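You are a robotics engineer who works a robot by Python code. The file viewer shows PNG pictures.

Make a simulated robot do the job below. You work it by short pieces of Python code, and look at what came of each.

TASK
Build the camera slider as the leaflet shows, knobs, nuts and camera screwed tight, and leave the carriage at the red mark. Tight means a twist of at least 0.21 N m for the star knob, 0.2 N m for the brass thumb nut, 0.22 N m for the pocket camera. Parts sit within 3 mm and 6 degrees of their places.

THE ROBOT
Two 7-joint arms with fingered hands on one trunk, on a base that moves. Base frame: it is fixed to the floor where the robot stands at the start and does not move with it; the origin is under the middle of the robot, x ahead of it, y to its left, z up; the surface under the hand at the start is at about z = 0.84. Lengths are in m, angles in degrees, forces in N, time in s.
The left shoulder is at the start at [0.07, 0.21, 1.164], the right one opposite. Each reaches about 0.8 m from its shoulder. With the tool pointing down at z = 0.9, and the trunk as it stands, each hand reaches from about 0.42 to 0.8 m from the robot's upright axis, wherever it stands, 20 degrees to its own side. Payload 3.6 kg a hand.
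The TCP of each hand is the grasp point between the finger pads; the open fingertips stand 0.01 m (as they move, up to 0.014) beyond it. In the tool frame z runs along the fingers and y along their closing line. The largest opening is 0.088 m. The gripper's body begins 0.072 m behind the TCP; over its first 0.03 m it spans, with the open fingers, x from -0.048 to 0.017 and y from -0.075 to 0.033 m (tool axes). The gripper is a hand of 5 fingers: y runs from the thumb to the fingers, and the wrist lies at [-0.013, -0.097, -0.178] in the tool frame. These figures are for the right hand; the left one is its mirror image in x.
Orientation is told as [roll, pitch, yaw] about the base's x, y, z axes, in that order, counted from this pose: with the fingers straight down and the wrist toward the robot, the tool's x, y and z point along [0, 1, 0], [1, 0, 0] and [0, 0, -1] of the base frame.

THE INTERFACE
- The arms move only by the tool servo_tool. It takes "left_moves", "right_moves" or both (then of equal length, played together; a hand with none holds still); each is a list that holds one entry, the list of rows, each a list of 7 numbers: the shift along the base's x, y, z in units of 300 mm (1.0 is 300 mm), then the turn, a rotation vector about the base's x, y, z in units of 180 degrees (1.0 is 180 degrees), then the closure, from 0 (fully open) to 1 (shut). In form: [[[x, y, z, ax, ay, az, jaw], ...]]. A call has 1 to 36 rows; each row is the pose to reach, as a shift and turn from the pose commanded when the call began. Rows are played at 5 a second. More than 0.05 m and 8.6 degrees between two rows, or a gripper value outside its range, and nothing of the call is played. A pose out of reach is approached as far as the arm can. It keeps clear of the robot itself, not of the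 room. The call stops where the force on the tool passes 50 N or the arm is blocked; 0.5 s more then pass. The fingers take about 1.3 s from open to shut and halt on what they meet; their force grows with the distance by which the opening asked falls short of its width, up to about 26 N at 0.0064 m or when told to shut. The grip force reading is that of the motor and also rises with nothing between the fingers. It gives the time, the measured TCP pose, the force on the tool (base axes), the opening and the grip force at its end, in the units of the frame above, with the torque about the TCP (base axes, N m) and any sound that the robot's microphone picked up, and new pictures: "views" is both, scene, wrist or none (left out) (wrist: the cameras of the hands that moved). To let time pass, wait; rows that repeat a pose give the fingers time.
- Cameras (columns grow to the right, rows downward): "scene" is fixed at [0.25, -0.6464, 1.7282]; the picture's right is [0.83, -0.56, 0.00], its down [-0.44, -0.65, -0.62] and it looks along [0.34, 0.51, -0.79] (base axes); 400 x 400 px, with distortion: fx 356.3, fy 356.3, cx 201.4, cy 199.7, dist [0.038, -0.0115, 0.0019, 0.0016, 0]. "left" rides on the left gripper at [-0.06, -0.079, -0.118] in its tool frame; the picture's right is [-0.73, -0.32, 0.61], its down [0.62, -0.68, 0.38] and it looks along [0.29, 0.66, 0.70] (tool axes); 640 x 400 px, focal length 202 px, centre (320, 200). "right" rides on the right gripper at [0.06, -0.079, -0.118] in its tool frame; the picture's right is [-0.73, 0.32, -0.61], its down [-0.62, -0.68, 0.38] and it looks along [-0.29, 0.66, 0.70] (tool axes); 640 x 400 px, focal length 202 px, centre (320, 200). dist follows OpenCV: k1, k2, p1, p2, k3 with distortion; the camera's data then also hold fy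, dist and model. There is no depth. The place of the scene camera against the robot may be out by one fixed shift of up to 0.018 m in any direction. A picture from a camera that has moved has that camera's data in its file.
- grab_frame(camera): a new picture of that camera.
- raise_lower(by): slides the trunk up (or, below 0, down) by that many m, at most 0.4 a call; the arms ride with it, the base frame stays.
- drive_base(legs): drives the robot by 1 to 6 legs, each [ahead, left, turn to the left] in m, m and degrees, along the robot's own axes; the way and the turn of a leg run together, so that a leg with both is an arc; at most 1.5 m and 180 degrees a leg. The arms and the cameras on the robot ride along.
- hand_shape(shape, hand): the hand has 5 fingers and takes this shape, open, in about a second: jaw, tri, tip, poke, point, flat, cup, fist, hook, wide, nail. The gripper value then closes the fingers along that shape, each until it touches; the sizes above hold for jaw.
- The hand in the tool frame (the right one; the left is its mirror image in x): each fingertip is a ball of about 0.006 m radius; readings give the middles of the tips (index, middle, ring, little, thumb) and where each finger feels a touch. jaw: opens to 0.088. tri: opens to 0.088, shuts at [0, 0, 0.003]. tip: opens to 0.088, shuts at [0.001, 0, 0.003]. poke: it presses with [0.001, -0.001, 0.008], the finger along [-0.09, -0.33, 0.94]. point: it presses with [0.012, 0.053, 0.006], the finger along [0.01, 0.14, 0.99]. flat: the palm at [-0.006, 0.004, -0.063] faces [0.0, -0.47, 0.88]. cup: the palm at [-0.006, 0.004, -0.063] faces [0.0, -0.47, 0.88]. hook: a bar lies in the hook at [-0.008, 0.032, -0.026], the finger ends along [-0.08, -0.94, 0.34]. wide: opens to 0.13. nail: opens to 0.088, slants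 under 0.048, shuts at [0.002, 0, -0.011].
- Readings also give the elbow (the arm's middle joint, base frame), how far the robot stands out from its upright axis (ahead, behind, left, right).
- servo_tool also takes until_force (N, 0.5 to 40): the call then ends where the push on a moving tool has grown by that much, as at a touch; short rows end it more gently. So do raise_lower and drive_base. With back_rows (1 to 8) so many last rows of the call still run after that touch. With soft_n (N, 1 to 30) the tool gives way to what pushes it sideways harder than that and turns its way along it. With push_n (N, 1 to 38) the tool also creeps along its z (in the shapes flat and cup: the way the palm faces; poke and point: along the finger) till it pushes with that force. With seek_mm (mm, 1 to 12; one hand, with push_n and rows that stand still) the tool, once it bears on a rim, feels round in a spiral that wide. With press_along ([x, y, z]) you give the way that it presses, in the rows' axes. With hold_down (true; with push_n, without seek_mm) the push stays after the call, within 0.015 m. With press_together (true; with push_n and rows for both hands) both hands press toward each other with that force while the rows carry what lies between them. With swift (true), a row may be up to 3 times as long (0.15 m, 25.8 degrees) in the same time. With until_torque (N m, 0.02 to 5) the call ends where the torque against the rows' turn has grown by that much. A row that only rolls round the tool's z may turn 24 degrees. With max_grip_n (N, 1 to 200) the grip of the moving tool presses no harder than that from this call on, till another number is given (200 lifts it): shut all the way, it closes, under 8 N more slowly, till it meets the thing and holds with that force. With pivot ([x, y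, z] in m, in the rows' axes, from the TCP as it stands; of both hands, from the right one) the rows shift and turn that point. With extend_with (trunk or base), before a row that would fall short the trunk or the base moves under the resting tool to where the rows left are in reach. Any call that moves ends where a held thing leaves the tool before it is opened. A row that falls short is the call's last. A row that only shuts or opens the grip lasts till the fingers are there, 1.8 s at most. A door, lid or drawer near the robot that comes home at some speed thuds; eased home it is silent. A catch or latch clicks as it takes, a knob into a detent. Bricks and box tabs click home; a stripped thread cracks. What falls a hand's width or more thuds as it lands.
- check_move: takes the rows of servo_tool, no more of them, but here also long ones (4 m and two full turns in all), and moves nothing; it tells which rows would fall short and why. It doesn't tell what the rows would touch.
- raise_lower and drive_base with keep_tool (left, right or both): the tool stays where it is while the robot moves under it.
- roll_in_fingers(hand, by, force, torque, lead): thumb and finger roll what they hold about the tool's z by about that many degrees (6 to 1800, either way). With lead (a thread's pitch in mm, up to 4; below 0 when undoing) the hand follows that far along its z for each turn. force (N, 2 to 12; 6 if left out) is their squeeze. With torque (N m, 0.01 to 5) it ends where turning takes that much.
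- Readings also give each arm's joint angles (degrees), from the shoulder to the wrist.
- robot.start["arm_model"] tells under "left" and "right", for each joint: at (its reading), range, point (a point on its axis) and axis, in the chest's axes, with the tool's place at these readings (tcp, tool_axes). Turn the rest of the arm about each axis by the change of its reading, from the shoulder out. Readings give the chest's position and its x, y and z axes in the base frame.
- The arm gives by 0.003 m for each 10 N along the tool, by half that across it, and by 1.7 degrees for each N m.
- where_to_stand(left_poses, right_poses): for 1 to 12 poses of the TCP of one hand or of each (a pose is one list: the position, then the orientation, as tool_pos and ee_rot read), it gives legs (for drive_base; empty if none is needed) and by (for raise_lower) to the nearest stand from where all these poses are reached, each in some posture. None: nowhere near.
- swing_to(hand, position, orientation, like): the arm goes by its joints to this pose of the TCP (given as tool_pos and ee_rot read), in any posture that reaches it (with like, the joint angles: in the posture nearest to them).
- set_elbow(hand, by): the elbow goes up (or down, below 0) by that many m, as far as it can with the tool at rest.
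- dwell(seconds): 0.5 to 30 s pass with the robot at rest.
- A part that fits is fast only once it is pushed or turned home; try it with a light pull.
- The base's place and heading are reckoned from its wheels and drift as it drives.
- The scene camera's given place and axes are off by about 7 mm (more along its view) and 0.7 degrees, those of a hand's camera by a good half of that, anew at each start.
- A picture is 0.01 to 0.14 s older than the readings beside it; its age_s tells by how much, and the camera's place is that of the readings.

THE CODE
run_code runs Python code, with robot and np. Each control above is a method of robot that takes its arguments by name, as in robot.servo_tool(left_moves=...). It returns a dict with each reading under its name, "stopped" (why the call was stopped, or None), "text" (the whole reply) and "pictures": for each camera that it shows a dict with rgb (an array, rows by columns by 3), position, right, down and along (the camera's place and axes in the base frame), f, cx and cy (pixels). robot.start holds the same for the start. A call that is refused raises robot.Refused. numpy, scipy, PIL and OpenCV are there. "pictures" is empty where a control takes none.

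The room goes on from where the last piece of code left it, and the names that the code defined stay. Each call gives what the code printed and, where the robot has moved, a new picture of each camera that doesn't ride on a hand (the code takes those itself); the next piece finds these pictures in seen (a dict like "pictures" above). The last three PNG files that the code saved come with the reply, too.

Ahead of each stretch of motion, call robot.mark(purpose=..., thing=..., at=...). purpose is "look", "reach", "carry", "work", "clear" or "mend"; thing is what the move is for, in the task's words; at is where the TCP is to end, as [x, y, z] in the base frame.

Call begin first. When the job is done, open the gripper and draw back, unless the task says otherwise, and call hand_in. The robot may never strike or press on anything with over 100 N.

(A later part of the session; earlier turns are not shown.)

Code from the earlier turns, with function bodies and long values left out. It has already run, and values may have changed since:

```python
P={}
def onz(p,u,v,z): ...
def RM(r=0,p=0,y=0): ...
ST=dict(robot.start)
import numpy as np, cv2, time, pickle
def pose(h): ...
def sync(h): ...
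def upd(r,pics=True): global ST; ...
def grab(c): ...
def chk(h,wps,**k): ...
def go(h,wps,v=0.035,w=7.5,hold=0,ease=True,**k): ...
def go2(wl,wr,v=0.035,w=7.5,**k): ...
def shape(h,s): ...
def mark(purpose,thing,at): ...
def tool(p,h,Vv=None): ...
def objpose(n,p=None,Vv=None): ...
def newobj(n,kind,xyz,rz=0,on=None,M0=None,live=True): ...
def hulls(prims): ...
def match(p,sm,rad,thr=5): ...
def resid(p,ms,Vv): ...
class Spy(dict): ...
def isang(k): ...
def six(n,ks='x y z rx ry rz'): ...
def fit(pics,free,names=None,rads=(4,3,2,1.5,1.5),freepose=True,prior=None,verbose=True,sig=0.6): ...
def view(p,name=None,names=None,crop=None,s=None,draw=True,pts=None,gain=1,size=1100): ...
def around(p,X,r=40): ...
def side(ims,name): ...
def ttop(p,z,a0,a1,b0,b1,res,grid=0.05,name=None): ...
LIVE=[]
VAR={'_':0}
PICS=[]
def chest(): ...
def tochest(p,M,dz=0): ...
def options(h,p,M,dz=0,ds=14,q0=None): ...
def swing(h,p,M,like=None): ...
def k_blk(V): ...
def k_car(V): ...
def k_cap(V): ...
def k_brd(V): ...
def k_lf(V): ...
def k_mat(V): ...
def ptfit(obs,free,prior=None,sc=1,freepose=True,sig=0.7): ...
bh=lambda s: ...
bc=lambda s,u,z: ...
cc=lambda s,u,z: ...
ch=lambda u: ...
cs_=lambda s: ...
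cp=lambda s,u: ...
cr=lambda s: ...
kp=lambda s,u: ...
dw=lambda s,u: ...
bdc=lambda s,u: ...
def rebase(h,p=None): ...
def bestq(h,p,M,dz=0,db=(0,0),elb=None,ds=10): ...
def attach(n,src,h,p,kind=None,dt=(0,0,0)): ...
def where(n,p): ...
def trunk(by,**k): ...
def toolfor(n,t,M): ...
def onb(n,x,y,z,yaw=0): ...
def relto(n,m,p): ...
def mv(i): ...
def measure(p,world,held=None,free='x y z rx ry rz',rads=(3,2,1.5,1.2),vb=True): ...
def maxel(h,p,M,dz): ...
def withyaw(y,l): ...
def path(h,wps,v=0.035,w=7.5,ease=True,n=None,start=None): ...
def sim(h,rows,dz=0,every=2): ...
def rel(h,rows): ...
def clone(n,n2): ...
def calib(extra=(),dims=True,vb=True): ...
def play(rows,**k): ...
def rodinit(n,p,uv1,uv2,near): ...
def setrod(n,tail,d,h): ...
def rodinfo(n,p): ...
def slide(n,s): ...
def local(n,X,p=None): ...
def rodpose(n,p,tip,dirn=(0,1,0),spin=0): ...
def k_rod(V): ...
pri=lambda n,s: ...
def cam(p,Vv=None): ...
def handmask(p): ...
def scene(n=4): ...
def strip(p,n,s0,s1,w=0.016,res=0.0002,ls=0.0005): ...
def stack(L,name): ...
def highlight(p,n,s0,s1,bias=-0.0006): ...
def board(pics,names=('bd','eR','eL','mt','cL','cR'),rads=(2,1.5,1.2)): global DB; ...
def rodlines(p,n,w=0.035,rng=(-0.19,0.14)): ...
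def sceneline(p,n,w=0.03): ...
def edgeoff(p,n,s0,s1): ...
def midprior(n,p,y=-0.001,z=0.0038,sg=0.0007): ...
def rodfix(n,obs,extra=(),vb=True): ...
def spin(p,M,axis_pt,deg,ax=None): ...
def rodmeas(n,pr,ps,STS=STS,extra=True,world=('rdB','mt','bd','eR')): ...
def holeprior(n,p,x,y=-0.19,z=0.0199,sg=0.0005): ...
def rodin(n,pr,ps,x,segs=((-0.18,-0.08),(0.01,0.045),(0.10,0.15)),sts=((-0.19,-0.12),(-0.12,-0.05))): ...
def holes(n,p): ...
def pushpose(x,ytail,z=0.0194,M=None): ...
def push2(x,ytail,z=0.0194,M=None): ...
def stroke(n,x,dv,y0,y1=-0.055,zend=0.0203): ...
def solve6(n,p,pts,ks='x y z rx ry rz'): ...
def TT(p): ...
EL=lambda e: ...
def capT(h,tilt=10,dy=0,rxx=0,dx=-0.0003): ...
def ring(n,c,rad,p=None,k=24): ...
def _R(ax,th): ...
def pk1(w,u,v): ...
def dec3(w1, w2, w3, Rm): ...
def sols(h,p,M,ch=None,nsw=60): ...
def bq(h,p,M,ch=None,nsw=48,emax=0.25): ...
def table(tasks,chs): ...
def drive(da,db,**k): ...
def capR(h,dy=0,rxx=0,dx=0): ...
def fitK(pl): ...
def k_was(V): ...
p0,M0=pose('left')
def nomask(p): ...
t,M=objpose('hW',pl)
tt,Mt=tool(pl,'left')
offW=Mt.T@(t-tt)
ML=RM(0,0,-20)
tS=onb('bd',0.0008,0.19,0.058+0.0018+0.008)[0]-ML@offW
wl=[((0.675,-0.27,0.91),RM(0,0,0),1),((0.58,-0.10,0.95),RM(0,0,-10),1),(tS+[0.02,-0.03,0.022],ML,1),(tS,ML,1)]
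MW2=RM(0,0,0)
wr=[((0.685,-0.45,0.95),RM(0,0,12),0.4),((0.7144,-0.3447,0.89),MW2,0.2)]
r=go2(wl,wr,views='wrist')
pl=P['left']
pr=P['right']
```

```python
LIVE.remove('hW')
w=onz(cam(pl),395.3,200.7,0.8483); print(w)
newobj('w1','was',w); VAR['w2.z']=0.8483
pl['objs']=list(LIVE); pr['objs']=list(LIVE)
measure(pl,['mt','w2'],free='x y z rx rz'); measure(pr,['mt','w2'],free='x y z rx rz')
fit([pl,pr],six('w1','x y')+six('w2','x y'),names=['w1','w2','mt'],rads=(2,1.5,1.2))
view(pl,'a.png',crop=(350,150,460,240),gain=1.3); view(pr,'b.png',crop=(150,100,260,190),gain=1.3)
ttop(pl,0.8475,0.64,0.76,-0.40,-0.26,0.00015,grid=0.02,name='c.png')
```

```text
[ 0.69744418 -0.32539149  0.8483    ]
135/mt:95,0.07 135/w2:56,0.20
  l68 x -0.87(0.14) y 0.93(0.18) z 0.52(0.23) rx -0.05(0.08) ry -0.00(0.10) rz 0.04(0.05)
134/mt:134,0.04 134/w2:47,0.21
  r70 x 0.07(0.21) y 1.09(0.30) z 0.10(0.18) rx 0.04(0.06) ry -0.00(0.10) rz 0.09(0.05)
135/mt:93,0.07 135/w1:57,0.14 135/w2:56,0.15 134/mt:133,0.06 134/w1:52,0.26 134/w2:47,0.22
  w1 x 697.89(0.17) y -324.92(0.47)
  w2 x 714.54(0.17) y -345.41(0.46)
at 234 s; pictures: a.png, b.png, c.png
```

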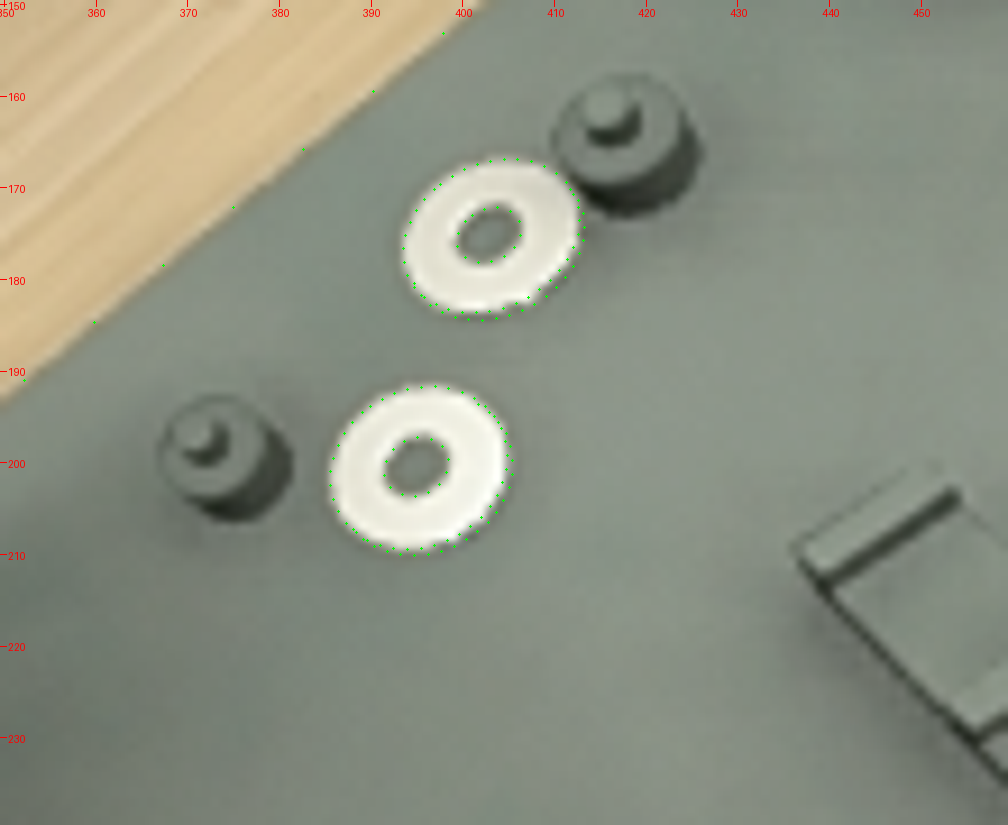

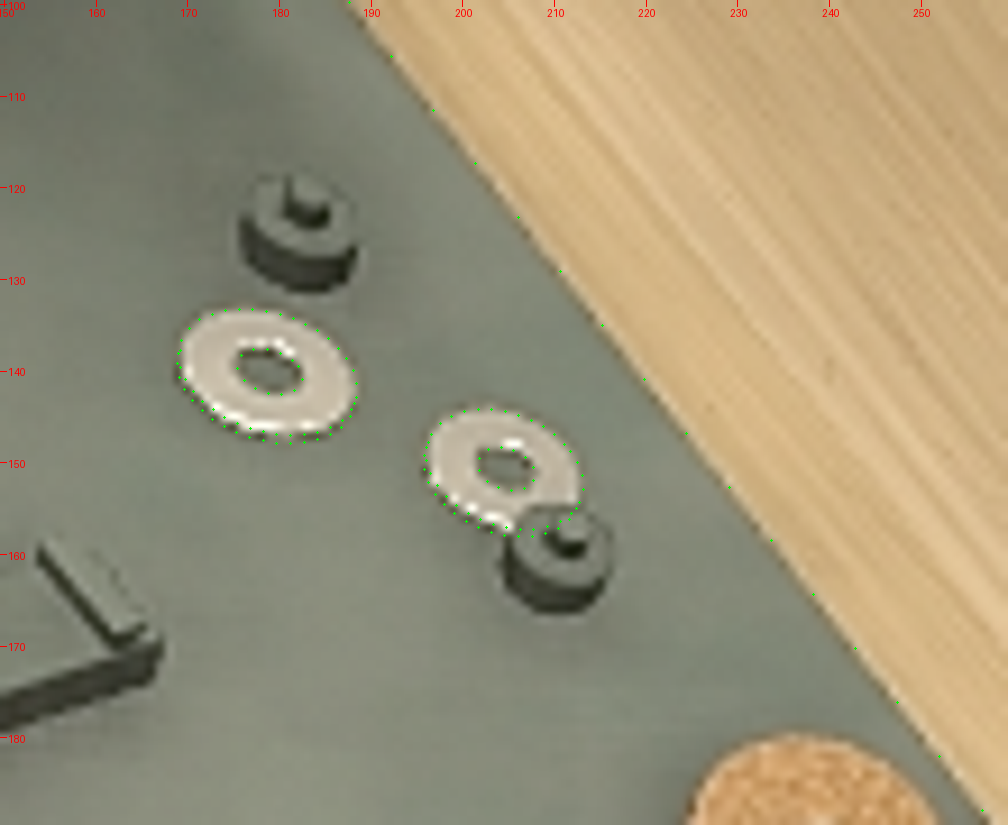

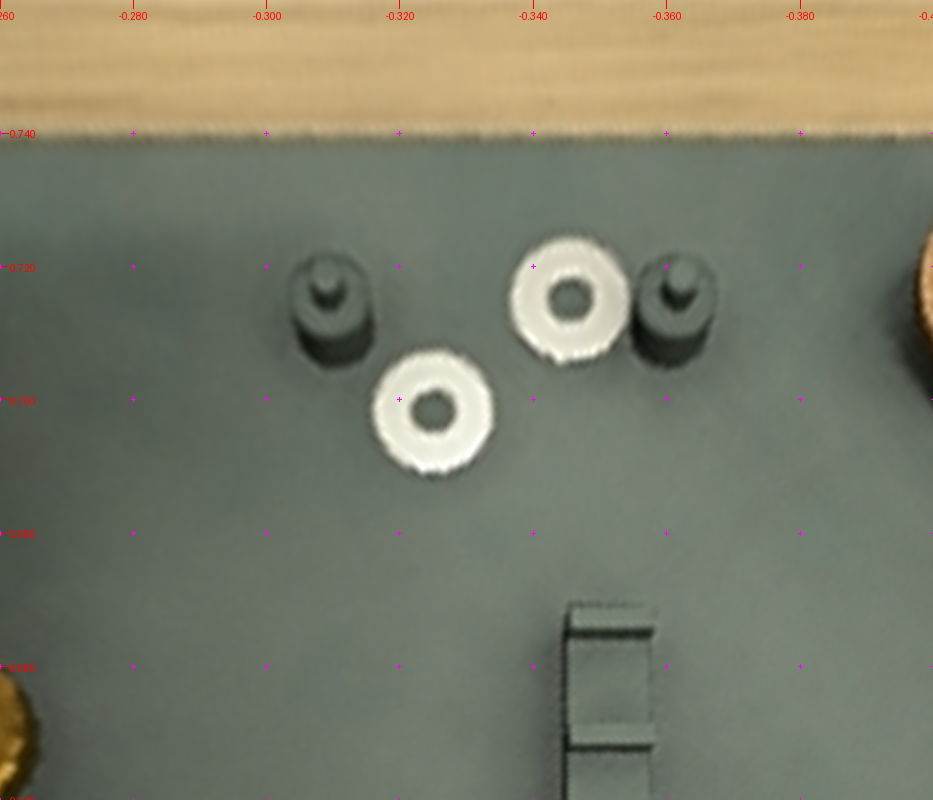

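```python
rebase('left',pl)
MW=RM(0,0,-4)
w1=objpose('w1')[0]
tW=np.r_[w1[:2],0.8455]-MW@np.array([-0.0012,-0.0005,0])
mark('mend','washer',tW)
r=go('left',[(tW+[-0.004,0.008,0.03],MW,0.68),(tW+[0,0,0.01],MW,0.68),(tW,MW,0.68)],v=0.018,views='wrist')
def nailview(h,n,name='a.png'):
    p=P[h]; p['objs']=list(LIVE)
    t,M=tool(p,h); tp=np.array(ST[h+'_fingertips'])
    w=objpose(n,p)[0]
    print('tool',np.round(t,4),'washer in tool',np.round(M.T@(w-t)*1000,1),'tips',np.round(tp[[0,4]]*1000,1).tolist(),'touch',[np.round(np.array(x)*1000,1).tolist() for x in ST.get(h+'_touch',[]) if x])
    return view(p,name,crop=(275,190,365,280),gain=1.4)
pl=P['left']; pl['objs']=list(LIVE)
measure(pl,['mt','w1','w2'],free='x y z rx rz'); nailview('left','w1');
```

```text
rebase left [-0.6 -1.3  0.6] [-0.06  0.09 -0.12]
left t 235.9 rd [ 0.6987 -0.3218  0.8444] [-0.1  0.1 -3.9] cmd [ 0.6985 -0.3238  0.8455] [ 0.  0. -4.] F [-0.   0.6 -0.6] T [-0.03  0.03 -0.03] w 0.0278 ff 0.0 q [55, 1, -82, 45, 26, -47, 61] elb [ 0.4  -0.12  1.14]
136/mt:55,0.04 136/w1:49,0.23 136/w2:61,0.19
  l69 x 0.18(0.09) y -0.56(0.11) z 1.11(0.12) rx -0.04(0.08) ry 0.00(0.10) rz 0.02(0.08)
tool [ 0.6982 -0.3234  0.8458] washer in tool [-1.5 -0.2 -2.4] tips [[-1.0, 20.3, -9.6], [-2.2, -21.3, -10.7]] touch [[-2.8, 7.3, -5.0], [0.9, -10.4, -4.4]]
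at 236 s; pictures: scene, a.png
```

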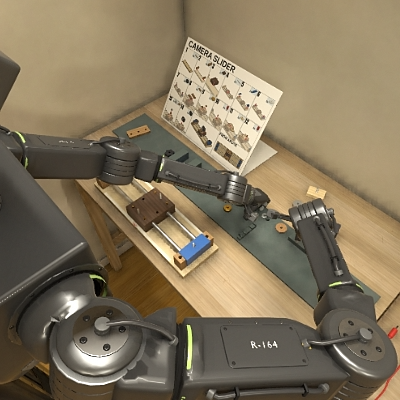

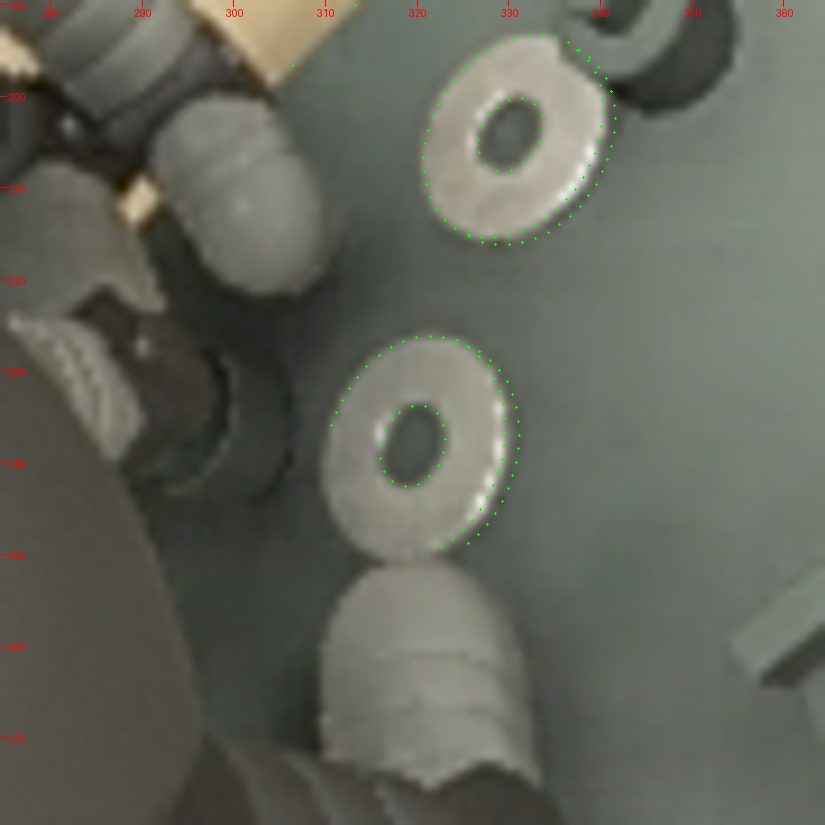

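```python
p0,M0=pose('left')
tg=p0+M0@np.array([-0.0018,0.0006,0])+[0,0,-0.003]
r=go('left',[(tg,M0,0.68)],v=0.004,until_force=3,quiet=True)
p0,M0=pose('left')
r=play({'left':[(p0,M0,0.68)]*4+[(p0,M0,1.0)]*2},push_n=3,max_grip_n=5,views='wrist'); sync('left')
pl=P['left']; pl['objs']=list(LIVE)
measure(pl,['mt','w2'],free='x y z rx rz')
fit([pl],six('w1','x y'),names=['w1'],rads=(2,1.5,1.2),freepose=False)
i1=nailview('left','w1','a.png')
attach('hW','w1','left',pl)
p0,M0=pose('left')
r=play({'left':[(p0+[0,0,z],M0,1) for z in (0.004,0.009)]},max_grip_n=3,views='wrist')
pl=P['left']; pl['objs']=list(LIVE)
fit([pl],six('hW','x y'),names=['hW'],rads=(2,1.5,1.2),freepose=False)
nailview('left','hW','b.png');
```

```text
left t 238.5 rd [ 0.6999 -0.3229  0.8406] [-0.2 -0.1 -3.7] cmd [ 0.6999 -0.3229  0.8406] [-0.2 -0.1 -3.7] F [1.3 0.4 4.9] T [ 0.02 -0.01  0.01] w 0.0119 ff 5.2 q [55, 0, -82, 43, 25, -46, 60] elb [ 0.39 -0.13  1.13]
  > left_mean force: [0.91, 0.17, 2.58] | left_touch: [[-0.0038, 0.0066, -0.0042], -, -, -, [0.0012, -0.01, -0.0046]] | right_mean force: [-0.12, 0.01, -0.06]
137/mt:41,0.05 137/w2:61,0.23
  l71 x -0.26(0.10) y -0.88(0.15) z 1.41(0.13) rx -0.05(0.08) ry -0.00(0.10) rz 0.01(0.08)
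137/w1:22,0.18
  w1 x 696.88(0.24) y -324.91(0.15)
tool [ 0.699  -0.3255  0.8424] washer in tool [ 0.4 -2.1 -5.9] tips [[-2.1, 9.2, -9.6], [-2.0, -14.4, -11.3]] touch [[-3.8, 6.6, -4.2], [1.2, -10.0, -4.6]]
left t 239.4 rd [ 0.6983 -0.3214  0.8506] [-0.1  0.  -3.7] cmd [ 0.6999 -0.3229  0.8496] [-0.2 -0.1 -3.7] F [ 0.4 -0.6 -0.4] T [ 0.01 -0.01  0.  ] w 0.0115 ff 3.6 q [55, 2, -81, 47, 25, -48, 61] elb [ 0.4  -0.12  1.14]
  > left_touch: [[0.0008, 0.0057, -0.0062], -, -, -, [0.0014, -0.0104, -0.0048]]
138/hW:23,0.20
  hW x 0.04(0.16) y -1.96(0.24)
tool [ 0.6979 -0.3231  0.8496] washer in tool [ 0.  -2.  -5.9] tips [[-2.9, 9.8, -9.5], [-2.0, -14.4, -11.3]] touch [[0.8, 5.7, -6.2], [1.4, -10.4, -4.8]]
at 239 s; pictures: scene, a.png, b.png
```

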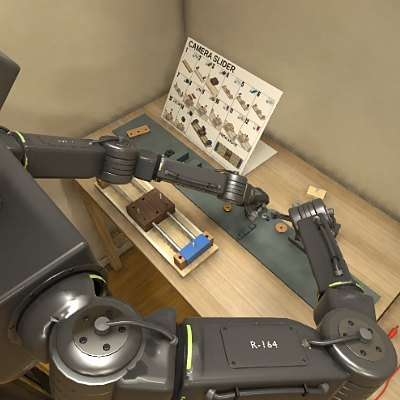

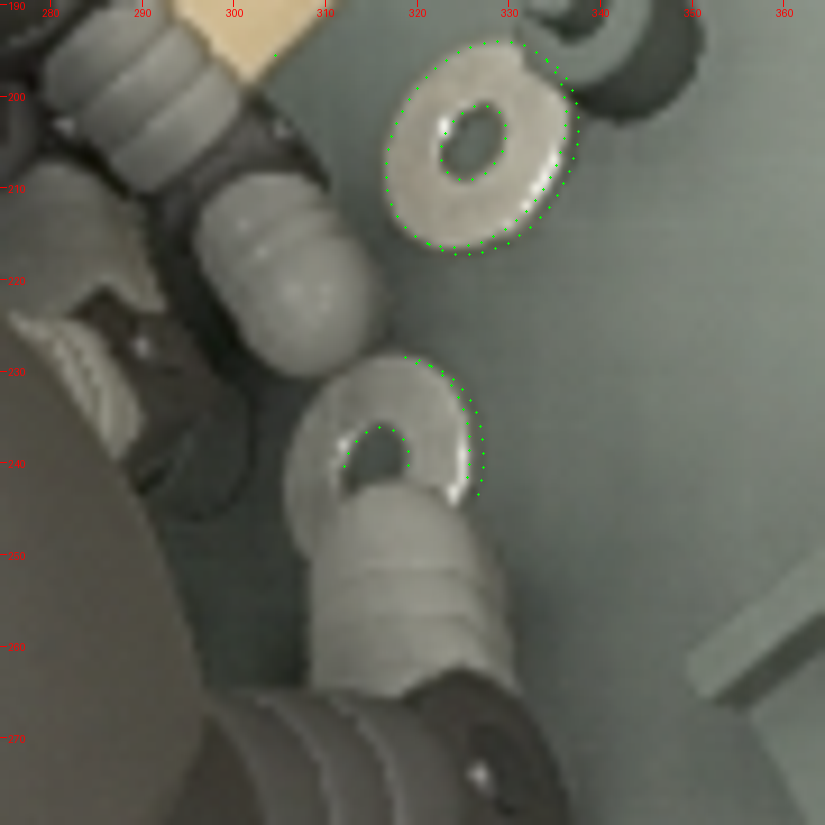

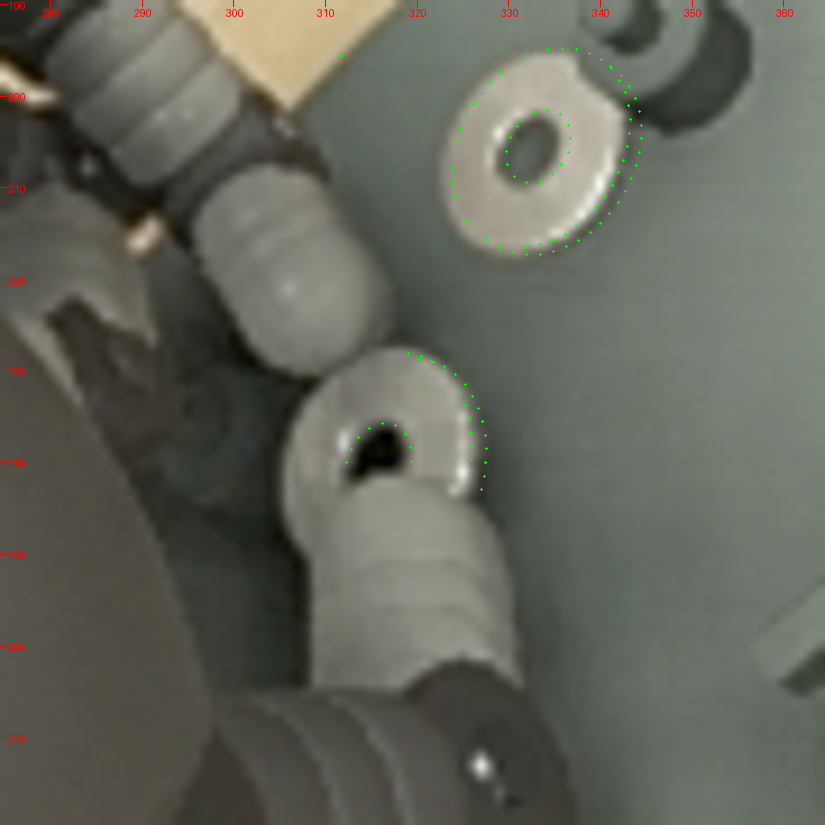

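```python
pa=pl
r=robot.dwell(seconds=1.5); upd(r)
pl=grab('left'); pl['objs']=list(LIVE)
fit([pl],six('hW','x y'),names=['hW'],rads=(2,1.5,1.2),freepose=False)
print(r['left_finger_force'],r['left_grip_width'])
nailview('left','hW','b.png');
```

```text
139/hW:21,0.22
  hW x 0.19(0.17) y -2.06(0.25)
2.8 0.0114
tool [ 0.6981 -0.3232  0.8497] washer in tool [ 0.2 -2.1 -5.9] tips [[-2.9, 9.8, -9.5], [-2.0, -14.4, -11.3]] touch [[0.5, 5.7, -5.7], [0.4, -10.5, -5.3]]
at 241 s; pictures: scene, b.png
```

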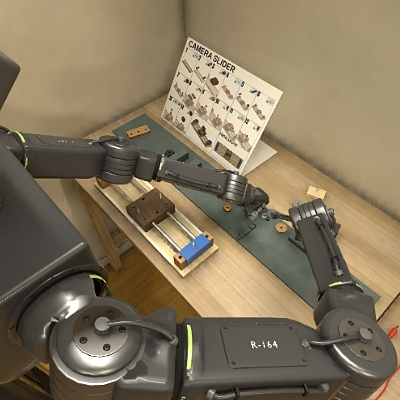

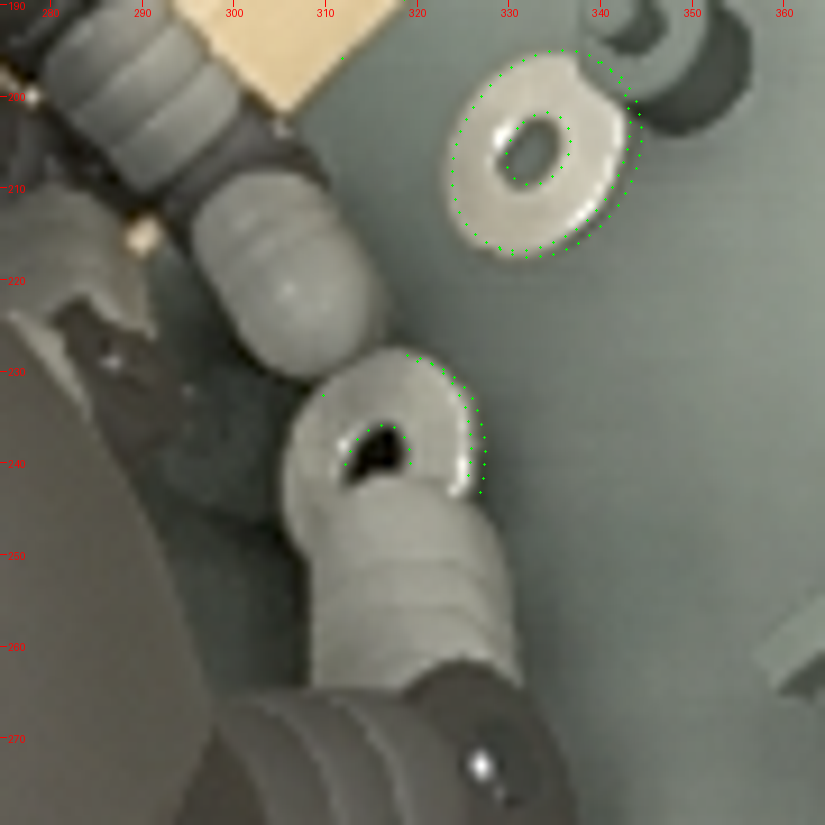

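```python
measure(pl,['mt','w2'],free='x y z rx rz'); rebase('left',pl)
VAR['hW.z']=-0.0063
fit([pl],six('hW','x y'),names=['hW'],rads=(2,1.5,1.2),freepose=False)
offW=np.array([VAR['hW.x'],VAR['hW.y'],VAR['hW.z']])
tS=onb('bd',0.0008,0.19,0.058+0.0018+0.008)[0]-ML@offW
p0,M0=pose('left')
wl=[(p0+[-0.002,0.002,0.025],M0,1),((0.675,-0.27,0.91),RM(0,0,-5),1),((0.58,-0.10,0.94),RM(0,0,-12),1),(tS+[0.02,-0.03,0.016],ML,1),(tS,ML,1)]
wr=[((0.69,-0.45,0.95),RM(0,0,10),0.4),((0.7144,-0.3454,0.89),MW2,0.2)]
mark('carry','washer',tS)
r=go2(wl,wr,v=0.028,views='wrist')
print(r['stopped'])
pl=P['left']; pl['objs']=list(LIVE); pr=P['right']; pr['objs']=list(LIVE)
if not r['stopped']:
    measure(pl,['bd','eL','kL','mt'])
    fit([pl],six('hW','x y'),names=['hW'],rads=(1.5,1.2,1.0),freepose=False)
    relto('hW','bd',pl)
view(pl,'a.png'); nailview('left','hW','b.png');
```

```text
139/mt:69,0.04 139/w2:61,0.22
  l72 x -0.33(0.10) y -0.72(0.15) z 0.21(0.14) rx -0.03(0.08) ry 0.00(0.10) rz 0.01(0.08)
rebase left [-2.1 -1.   0.3] [ 0.11  0.08 -0.26]
139/hW:21,0.20
  hW x -0.05(0.17) y -2.33(0.26)
left t 245.9 rd [0.4693 0.0749 0.9242] [ -0.3   0.  -19.7] cmd [0.4681 0.0727 0.9229] [  0.   0. -20.] F [-0.2  0.6 -0.1] T [-0.02  0.03 -0.01] w 0.0112 ff 3.2 q [44, 89, -84, 112, 54, -18, 24] elb [0.17 0.2  1.28]
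right t 245.9 rd [ 0.7136 -0.3424  0.8914] [-0.4  0.3  0.3] cmd [ 0.7144 -0.3454  0.89  ] [0. 0. 0.] F [-0.3  0.6 -1.3] T [-0.01 -0.02  0.02] w 0.0687 ff 0.0 q [64, 10, -91, 56, 35, -52, 67] elb [ 0.42 -0.55  1.17]
  > left_touch: [[0.0007, 0.0064, -0.0059], -, -, -, [0.002, -0.0099, -0.0048]]
None
141/bd:111,0.42 141/eL:206,0.14 141/kL:106,0.42 141/mt:84,0.22
  l73 x -1.30(0.07) y -0.60(0.08) z -0.46(0.22) rx -0.01(0.04) ry -0.06(0.06) rz 0.04(0.05)
141/hW:22,0.22
  hW x 0.47(0.16) y -2.09(0.23)
hW in bd [  2.35 190.96  69.1 ] [ -0.08  -0.01 -16.08]
tool [0.4692 0.0732 0.9242] washer in tool [ 0.5 -2.1 -6.3] tips [[-2.9, 9.8, -9.5], [-0.8, -15.2, -10.7]] touch [[0.7, 6.4, -5.9], [2.0, -9.9, -4.8]]
at 246 s; pictures: scene, a.png, b.png
```

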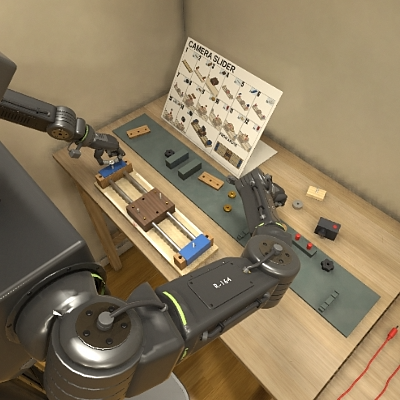

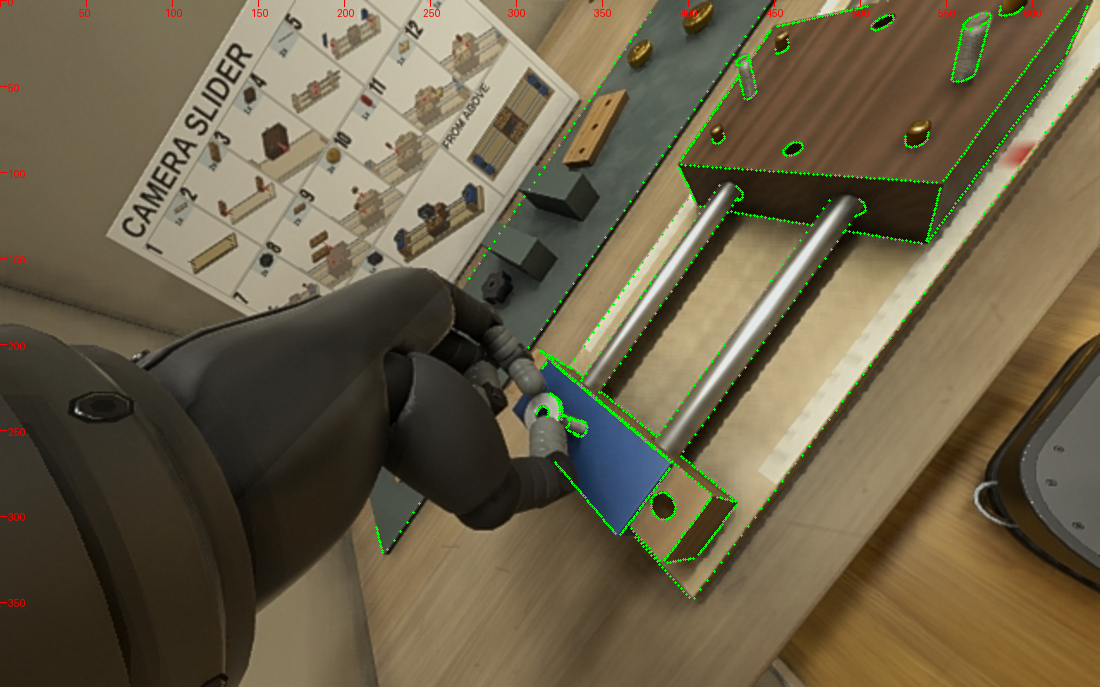

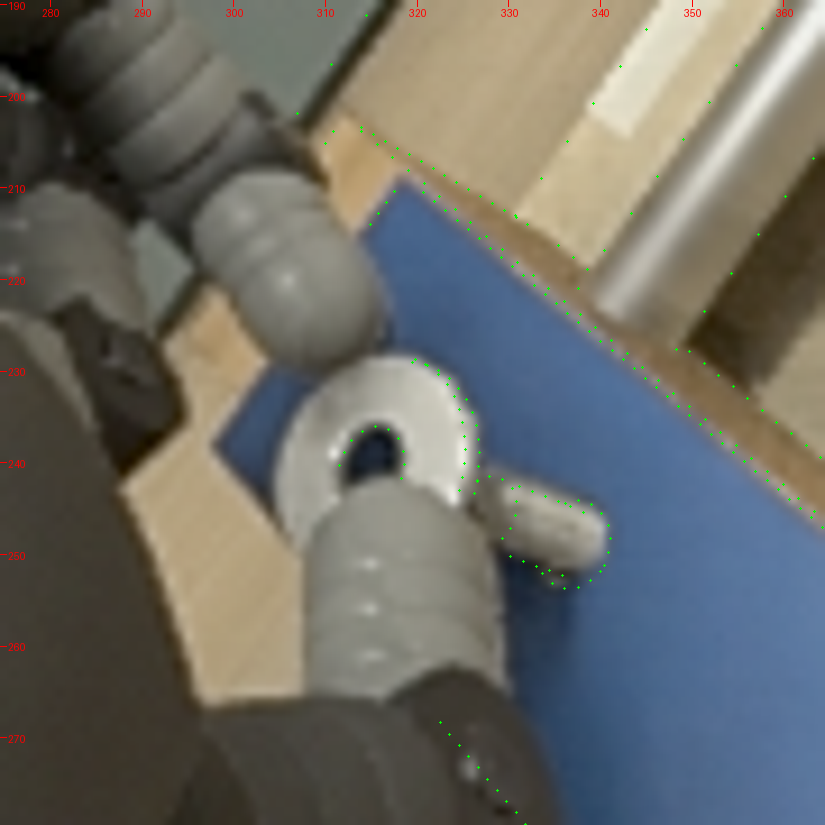

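```python
def toward(h,n,target,p):
    t,M=objpose(n,p); return np.array(target)-t
p0,M0=pose('left')
d=toward('left','hW',onb('bd',0.0005,0.19,0.0622)[0],pl); print(d)
r=go('left',[(p0+d*[1,1,0.4],M0,1),(p0+d,M0,1)],v=0.004,until_force=2,views='wrist')
def wmeas(h,world,n='hW'):
    p=P[h]; p['objs']=list(LIVE)
    measure(p,world,vb=False)
    fit([p],six(n,'x y'),names=[n],rads=(1.5,1.2,1.0),freepose=False)
    relto(n,'bd',p); nailview(h,n,'b.png'); return p
pl=wmeas('left',['bd','eL','kL','mt','cc'])
```

```text
[-0.0018496  -0.00096884 -0.00689826]
left t 246.9 rd [0.4661 0.072  0.9174] [ -0.4   0.  -19.8] cmd [0.4662 0.0717 0.916 ] [  0.   0. -20.] F [-0.2  0.4  0.2] T [ 0.01 -0.   -0.01] w 0.0112 ff 2.8 q [43, 88, -84, 111, 51, -17, 27] elb [0.17 0.2  1.28]
  > left_touch: [[0.0012, 0.0056, -0.0062], -, -, -, [0.0023, -0.0101, -0.0053]]
142/hW:25,0.25
  hW x 0.36(0.16) y -2.14(0.23)
hW in bd [  0.17 189.21  61.9 ] [ -0.03   0.05 -16.03]
tool [0.4671 0.0716 0.917 ] washer in tool [ 0.4 -2.1 -6.3] tips [[-2.9, 9.8, -9.5], [-0.8, -15.2, -10.7]] touch [[1.2, 5.6, -6.2], [2.3, -10.1, -5.3]]
at 247 s; pictures: scene, b.png
```

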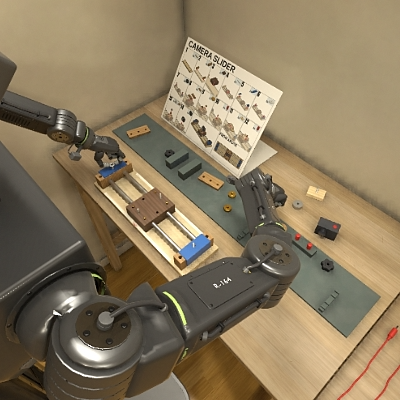

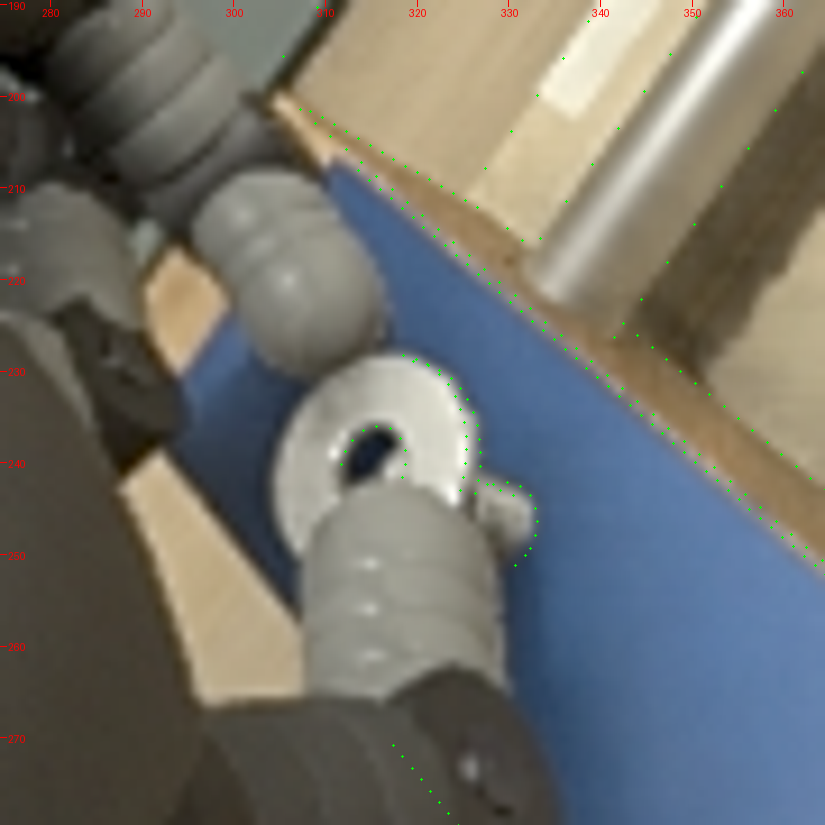

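```python
p0,M0=pose('left')
r=go('left',[(p0+[0.0004,0.0009,-0.0005],M0,1),(p0+[0.0004,0.0009,-0.008],M0,1)],v=0.002,until_force=2,views='wrist',ease=False)
print(r['stopped'])
pl=wmeas('left',['bd','eL','kL','mt','cc'])
```

```text
left t 248.5 rd [0.4688 0.0735 0.908 ] [ -0.4   0.  -19.7] cmd [0.4666 0.0726 0.908 ] [  0.   0. -20.] F [-0.7 -0.2 -1.4] T [0.   0.01 0.02] w 0.0112 ff 3.2 q [42, 87, -85, 110, 50, -16, 28] elb [0.17 0.2  1.28]
  > left_touch: [[0.001, 0.0065, -0.0058], -, -, -, [0.0004, -0.0108, -0.0054]]
None
143/hW:16,0.32
  hW x 0.26(0.20) y -2.47(0.38)
hW in bd [  0.93 190.57  52.06] [ -0.13  -0.01 -16.  ]
tool [0.4682 0.0729 0.9072] washer in tool [ 0.3 -2.5 -6.3] tips [[-2.9, 9.8, -9.5], [-2.3, -14.7, -11.1]] touch [[1.0, 6.5, -5.8], [0.4, -10.8, -5.4]]
at 248 s; pictures: scene, b.png
```

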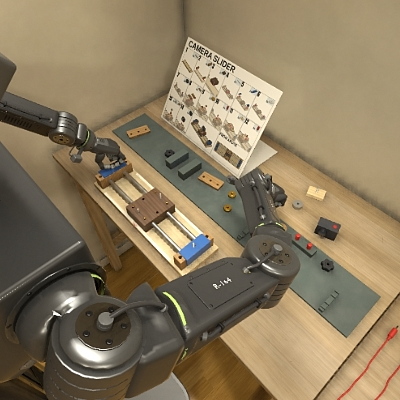

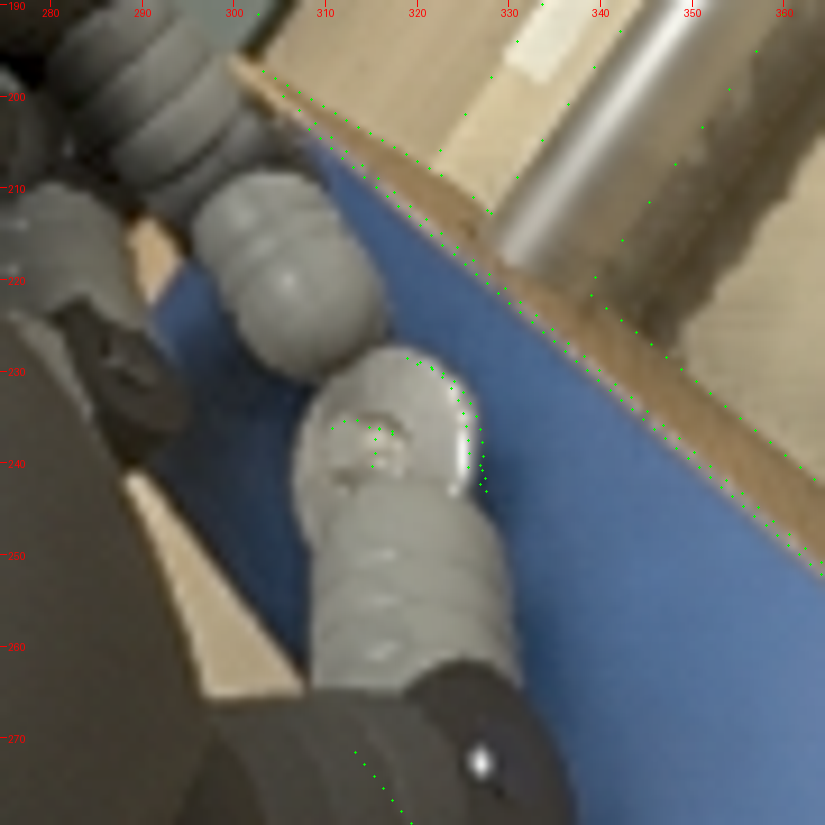

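```python
p0,M0=pose('left')
r=go('left',[(p0+[-0.0002,-0.0003,-0.0055],M0,1)],v=0.003,until_force=2,quiet=True)
mark('clear','washer',pose('left')[0])
p0,M0=pose('left')
r=play({'left':[(p0,M0,0.72),(p0,M0,0.66)]},views='wrist')
pl=P['left']; LIVE.remove('hW'); newobj('wL','was',(0.0005,0.19,0.0446),on='bd'); pl['objs']=list(LIVE)
measure(pl,['bd','eL','kL','mt','cc'])
view(pl,'a.png',crop=(275,190,365,280),gain=1.2)
PID={p['id']:p for p in (PICS.values() if isinstance(PICS,dict) else PICS)}
view(PID[118],'b.png',crop=(420,330,520,400),gain=3,draw=False)
view(PID[141],'c.png',crop=(270,150,310,185),gain=3,draw=False)
```

```text
left t 250.7 rd [0.4666 0.0745 0.9059] [ -0.4   0.  -19.7] cmd [0.4665 0.0745 0.9059] [ -0.3   0.  -19.8] F [ 0.3 -0.8 -0.2] T [-0.03  0.   -0.05] w 0.0289 ff 0.1 q [42, 87, -85, 109, 49, -16, 28] elb [0.17 0.2  1.27]
  > left_mean force: [-0.07, -0.18, -0.01] | right_mean force: [0.11, -0.01, -0.08]
144/bd:112,0.49 144/cc:392,0.27 144/eL:207,0.14 144/kL:83,0.40 144/mt:69,0.23
  l77 x -0.06(0.06) y -0.59(0.05) z -0.39(0.16) rx 0.06(0.06) ry -0.06(0.04) rz 0.13(0.03)
at 251 s; pictures: scene, a.png, b.png, c.png
```

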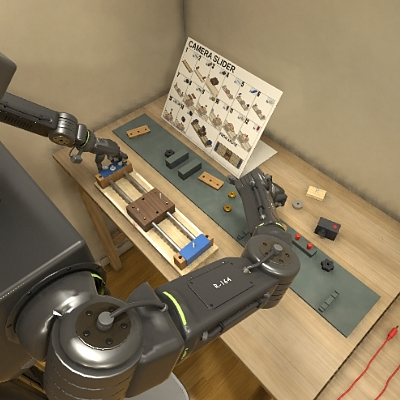

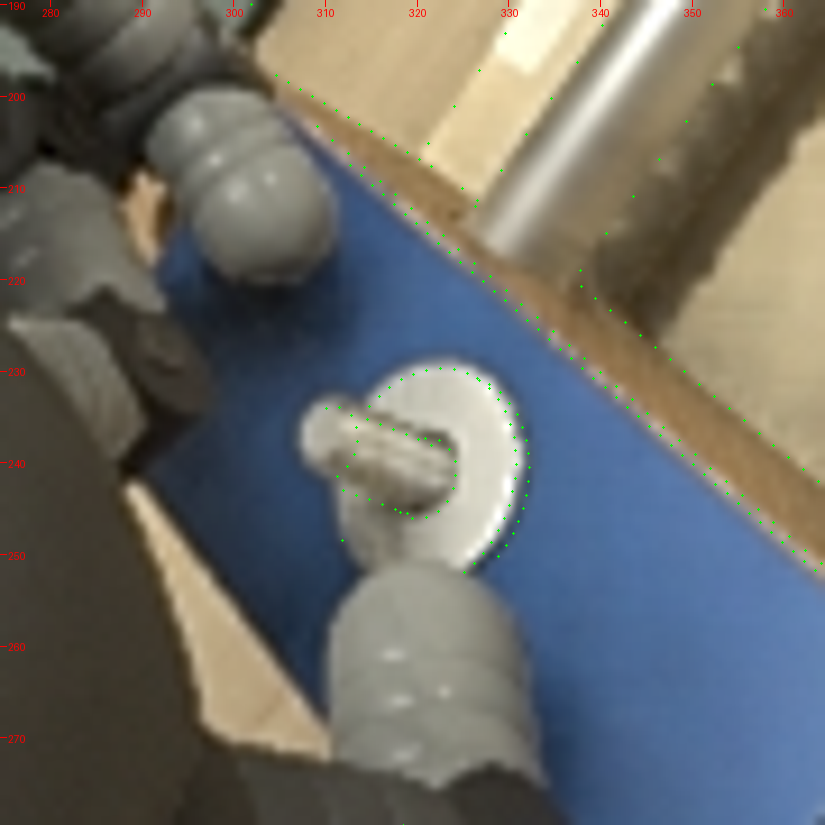

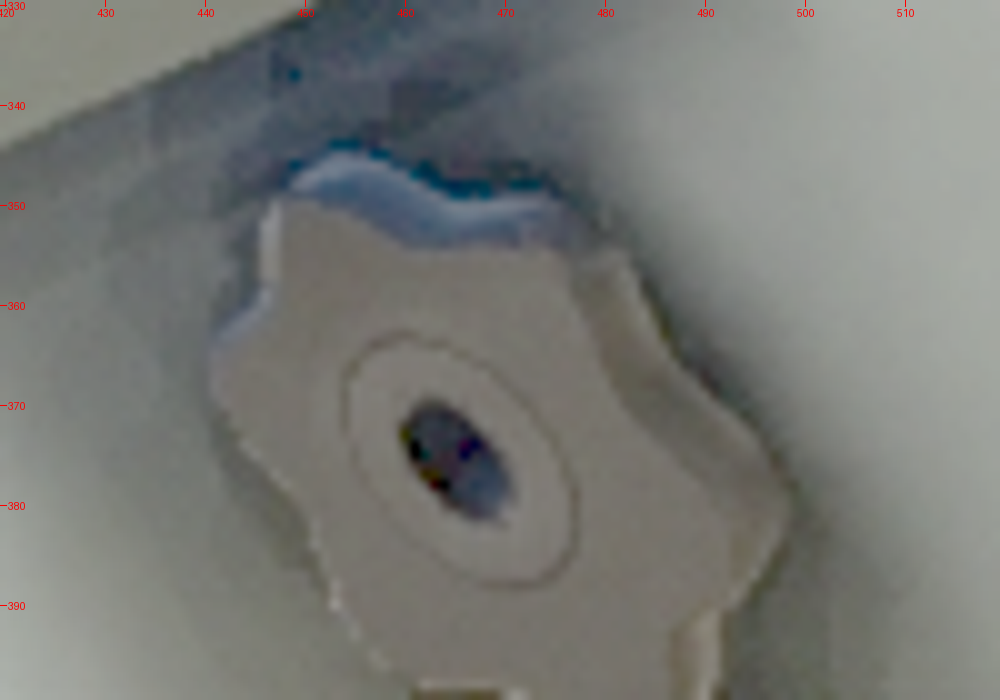

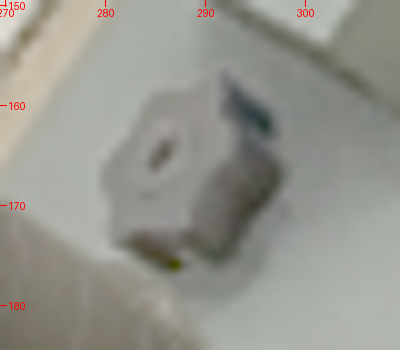

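```python
def k_knob(V):
    r0=V.get('kn.r',0.0155); a=V.get('kn.a',0.0015); h=V.get('kn.h',0.011)
    th=np.linspace(0,2*np.pi,48,endpoint=False); rr=r0+a*np.cos(6*th)
    P_=np.stack([rr*np.cos(th),rr*np.sin(th),0*th],1)
    return P_
for i,(u,v) in ((106,(334,221.7)),(118,(465,375.5)),(141,(285.6,164.7))):
    print(i,[np.round(onz(cam(PID[i]),u,v,z),4).tolist() for z in (0.862,0.8655,0.869)])
ims=[]
for i in (106,118):
    q=dict(PID[i]); q['rgb']=np.clip(PID[i]['rgb'].astype(float)*3,0,255).astype(np.uint8)
    ttop(q,0.8655,0.64,0.69,0.018,0.068,0.0001,grid=0.01,name='%s.png'%('a' if i==106 else 'b'))
mark('reach','washer',(0.7145,-0.3454,0.845))
r=shape('right','nail')
pr=grab('right'); pr['objs']=list(LIVE); measure(pr,['mt','w2'],free='x y z rx rz'); view(pr,'c.png')
```

```text
106 [[0.6647, 0.0452, 0.862], [0.6652, 0.0429, 0.8655], [0.6658, 0.0406, 0.869]]
118 [[0.6661, 0.044, 0.862], [0.6646, 0.0435, 0.8655], [0.663, 0.0431, 0.869]]
141 [[0.6693, 0.0436, 0.862], [0.6636, 0.0436, 0.8655], [0.6578, 0.0435, 0.869]]
145/mt:54,0.05 145/w2:61,0.15
  r71 x 0.04(0.33) y -0.59(0.26) z 0.07(0.57) rx -0.03(0.09) ry 0.01(0.10) rz 0.04(0.06)
at 252 s; pictures: scene, a.png, b.png, c.png
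```

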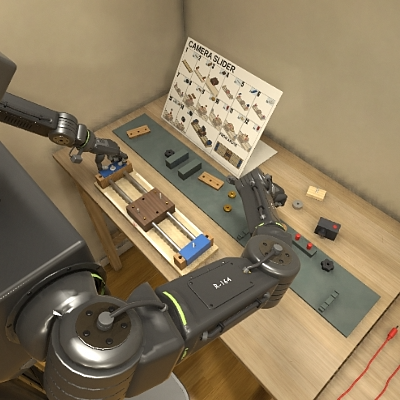

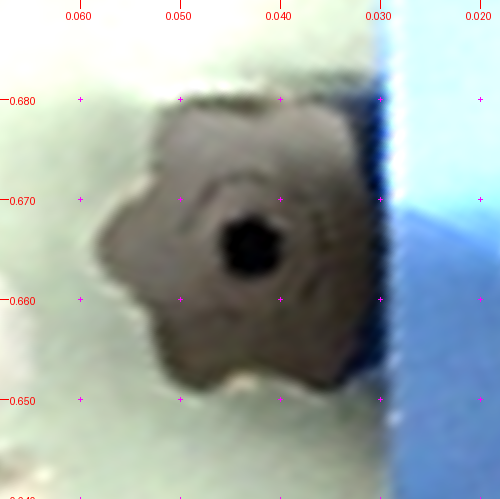

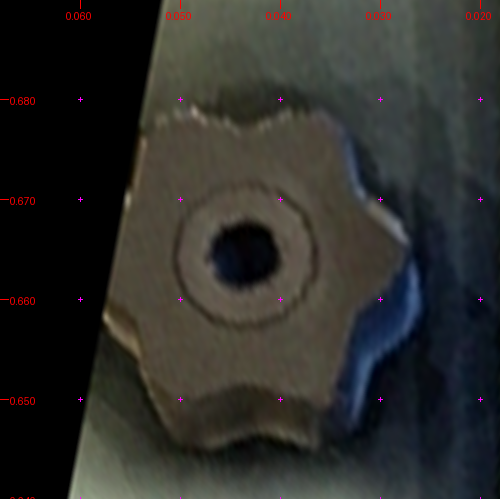

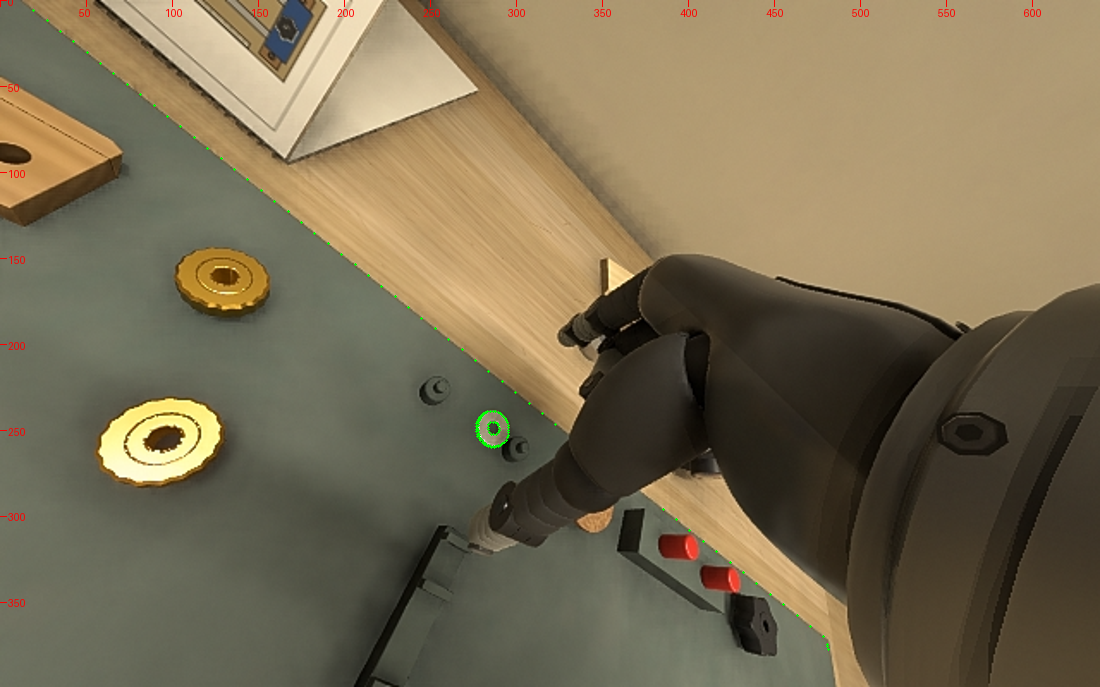

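```python
rebase('right',pr); rebase('left',pl)
w2=objpose('w2')[0]
tW=np.r_[w2[:2],0.8465]-MW2@np.array([-0.0004,-0.0020,0])
p0,M0=pose('left')
wl=[(p0+[0,0,0.025],M0,0.6),((0.56,0.06,0.94),RM(0,0,-10),0.5),((0.665,0.0435,0.905),RM(0,0,0),0.3)]
wr=[(tW+[0,0,0.018],MW2,0.68),(tW,MW2,0.68)]
mark('reach','washer',tW)
r=go2(wl,wr,views='wrist')
pl=P['left']; pl['objs']=list(LIVE); pr=P['right']; pr['objs']=list(LIVE)
measure(pr,['mt','w2'],free='x y z rx rz')
def nailview(h,n,name='a.png'):
    p=P[h]; p['objs']=list(LIVE)
    t,M=tool(p,h); tp=np.array(ST[h+'_fingertips'])
    w=objpose(n,p)[0]
    print('tool',np.round(t,4),'obj in tool',np.round(M.T@(w-t)*1000,1),'tips',np.round(tp[[0,4]]*1000,1).tolist(),'touch',[np.round(np.array(x)*1000,1).tolist() for x in (r.get(h+'_touch') or []) if x])
    return view(p,name,crop=(275,190,365,280),gain=1.4)
nailview('right','w2'); view(pl,'b.png',gain=1.5);
```

```text
rebase right [-0.9  1.2  0.5] [-0.43  0.32  0.11]
rebase left [ 1.  -1.5 -0.5] [ 0.06 -0.11  0.02]
left t 253.9 rd [0.6638 0.0445 0.9063] [-0.   0.3 -0.2] cmd [0.665  0.0435 0.905 ] [0. 0. 0.] F [-0.8 -0.4 -0.5] T [ 0.04 -0.04 -0.02] w 0.0616 ff 0.1 q [54, 55, -76, 77, 51, -37, 36] elb [0.3  0.13 1.19]
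right t 253.9 rd [ 0.716  -0.3428  0.8454] [0.1 0.  0.3] cmd [ 0.7165 -0.345   0.8465] [0. 0. 0.] F [ 0.9 -0.5 -0.8] T [ 0.01 -0.02 -0.01] w 0.0281 ff 0.0 q [60, 5, -91, 45, 33, -44, 66] elb [ 0.41 -0.52  1.15]
146/mt:34,0.05 146/w2:51,0.21
  r72 x 0.16(0.41) y -0.79(0.27) z 0.20(0.52) rx -0.04(0.08) ry 0.01(0.10) rz 0.05(0.08)
tool [ 0.7167 -0.3453  0.8457] obj in tool [-0.1 -2.2 -2.6] tips [[0.9, 18.4, -11.3], [1.1, -21.2, -11.3]] touch []
at 254 s; pictures: scene, a.png, b.png
```

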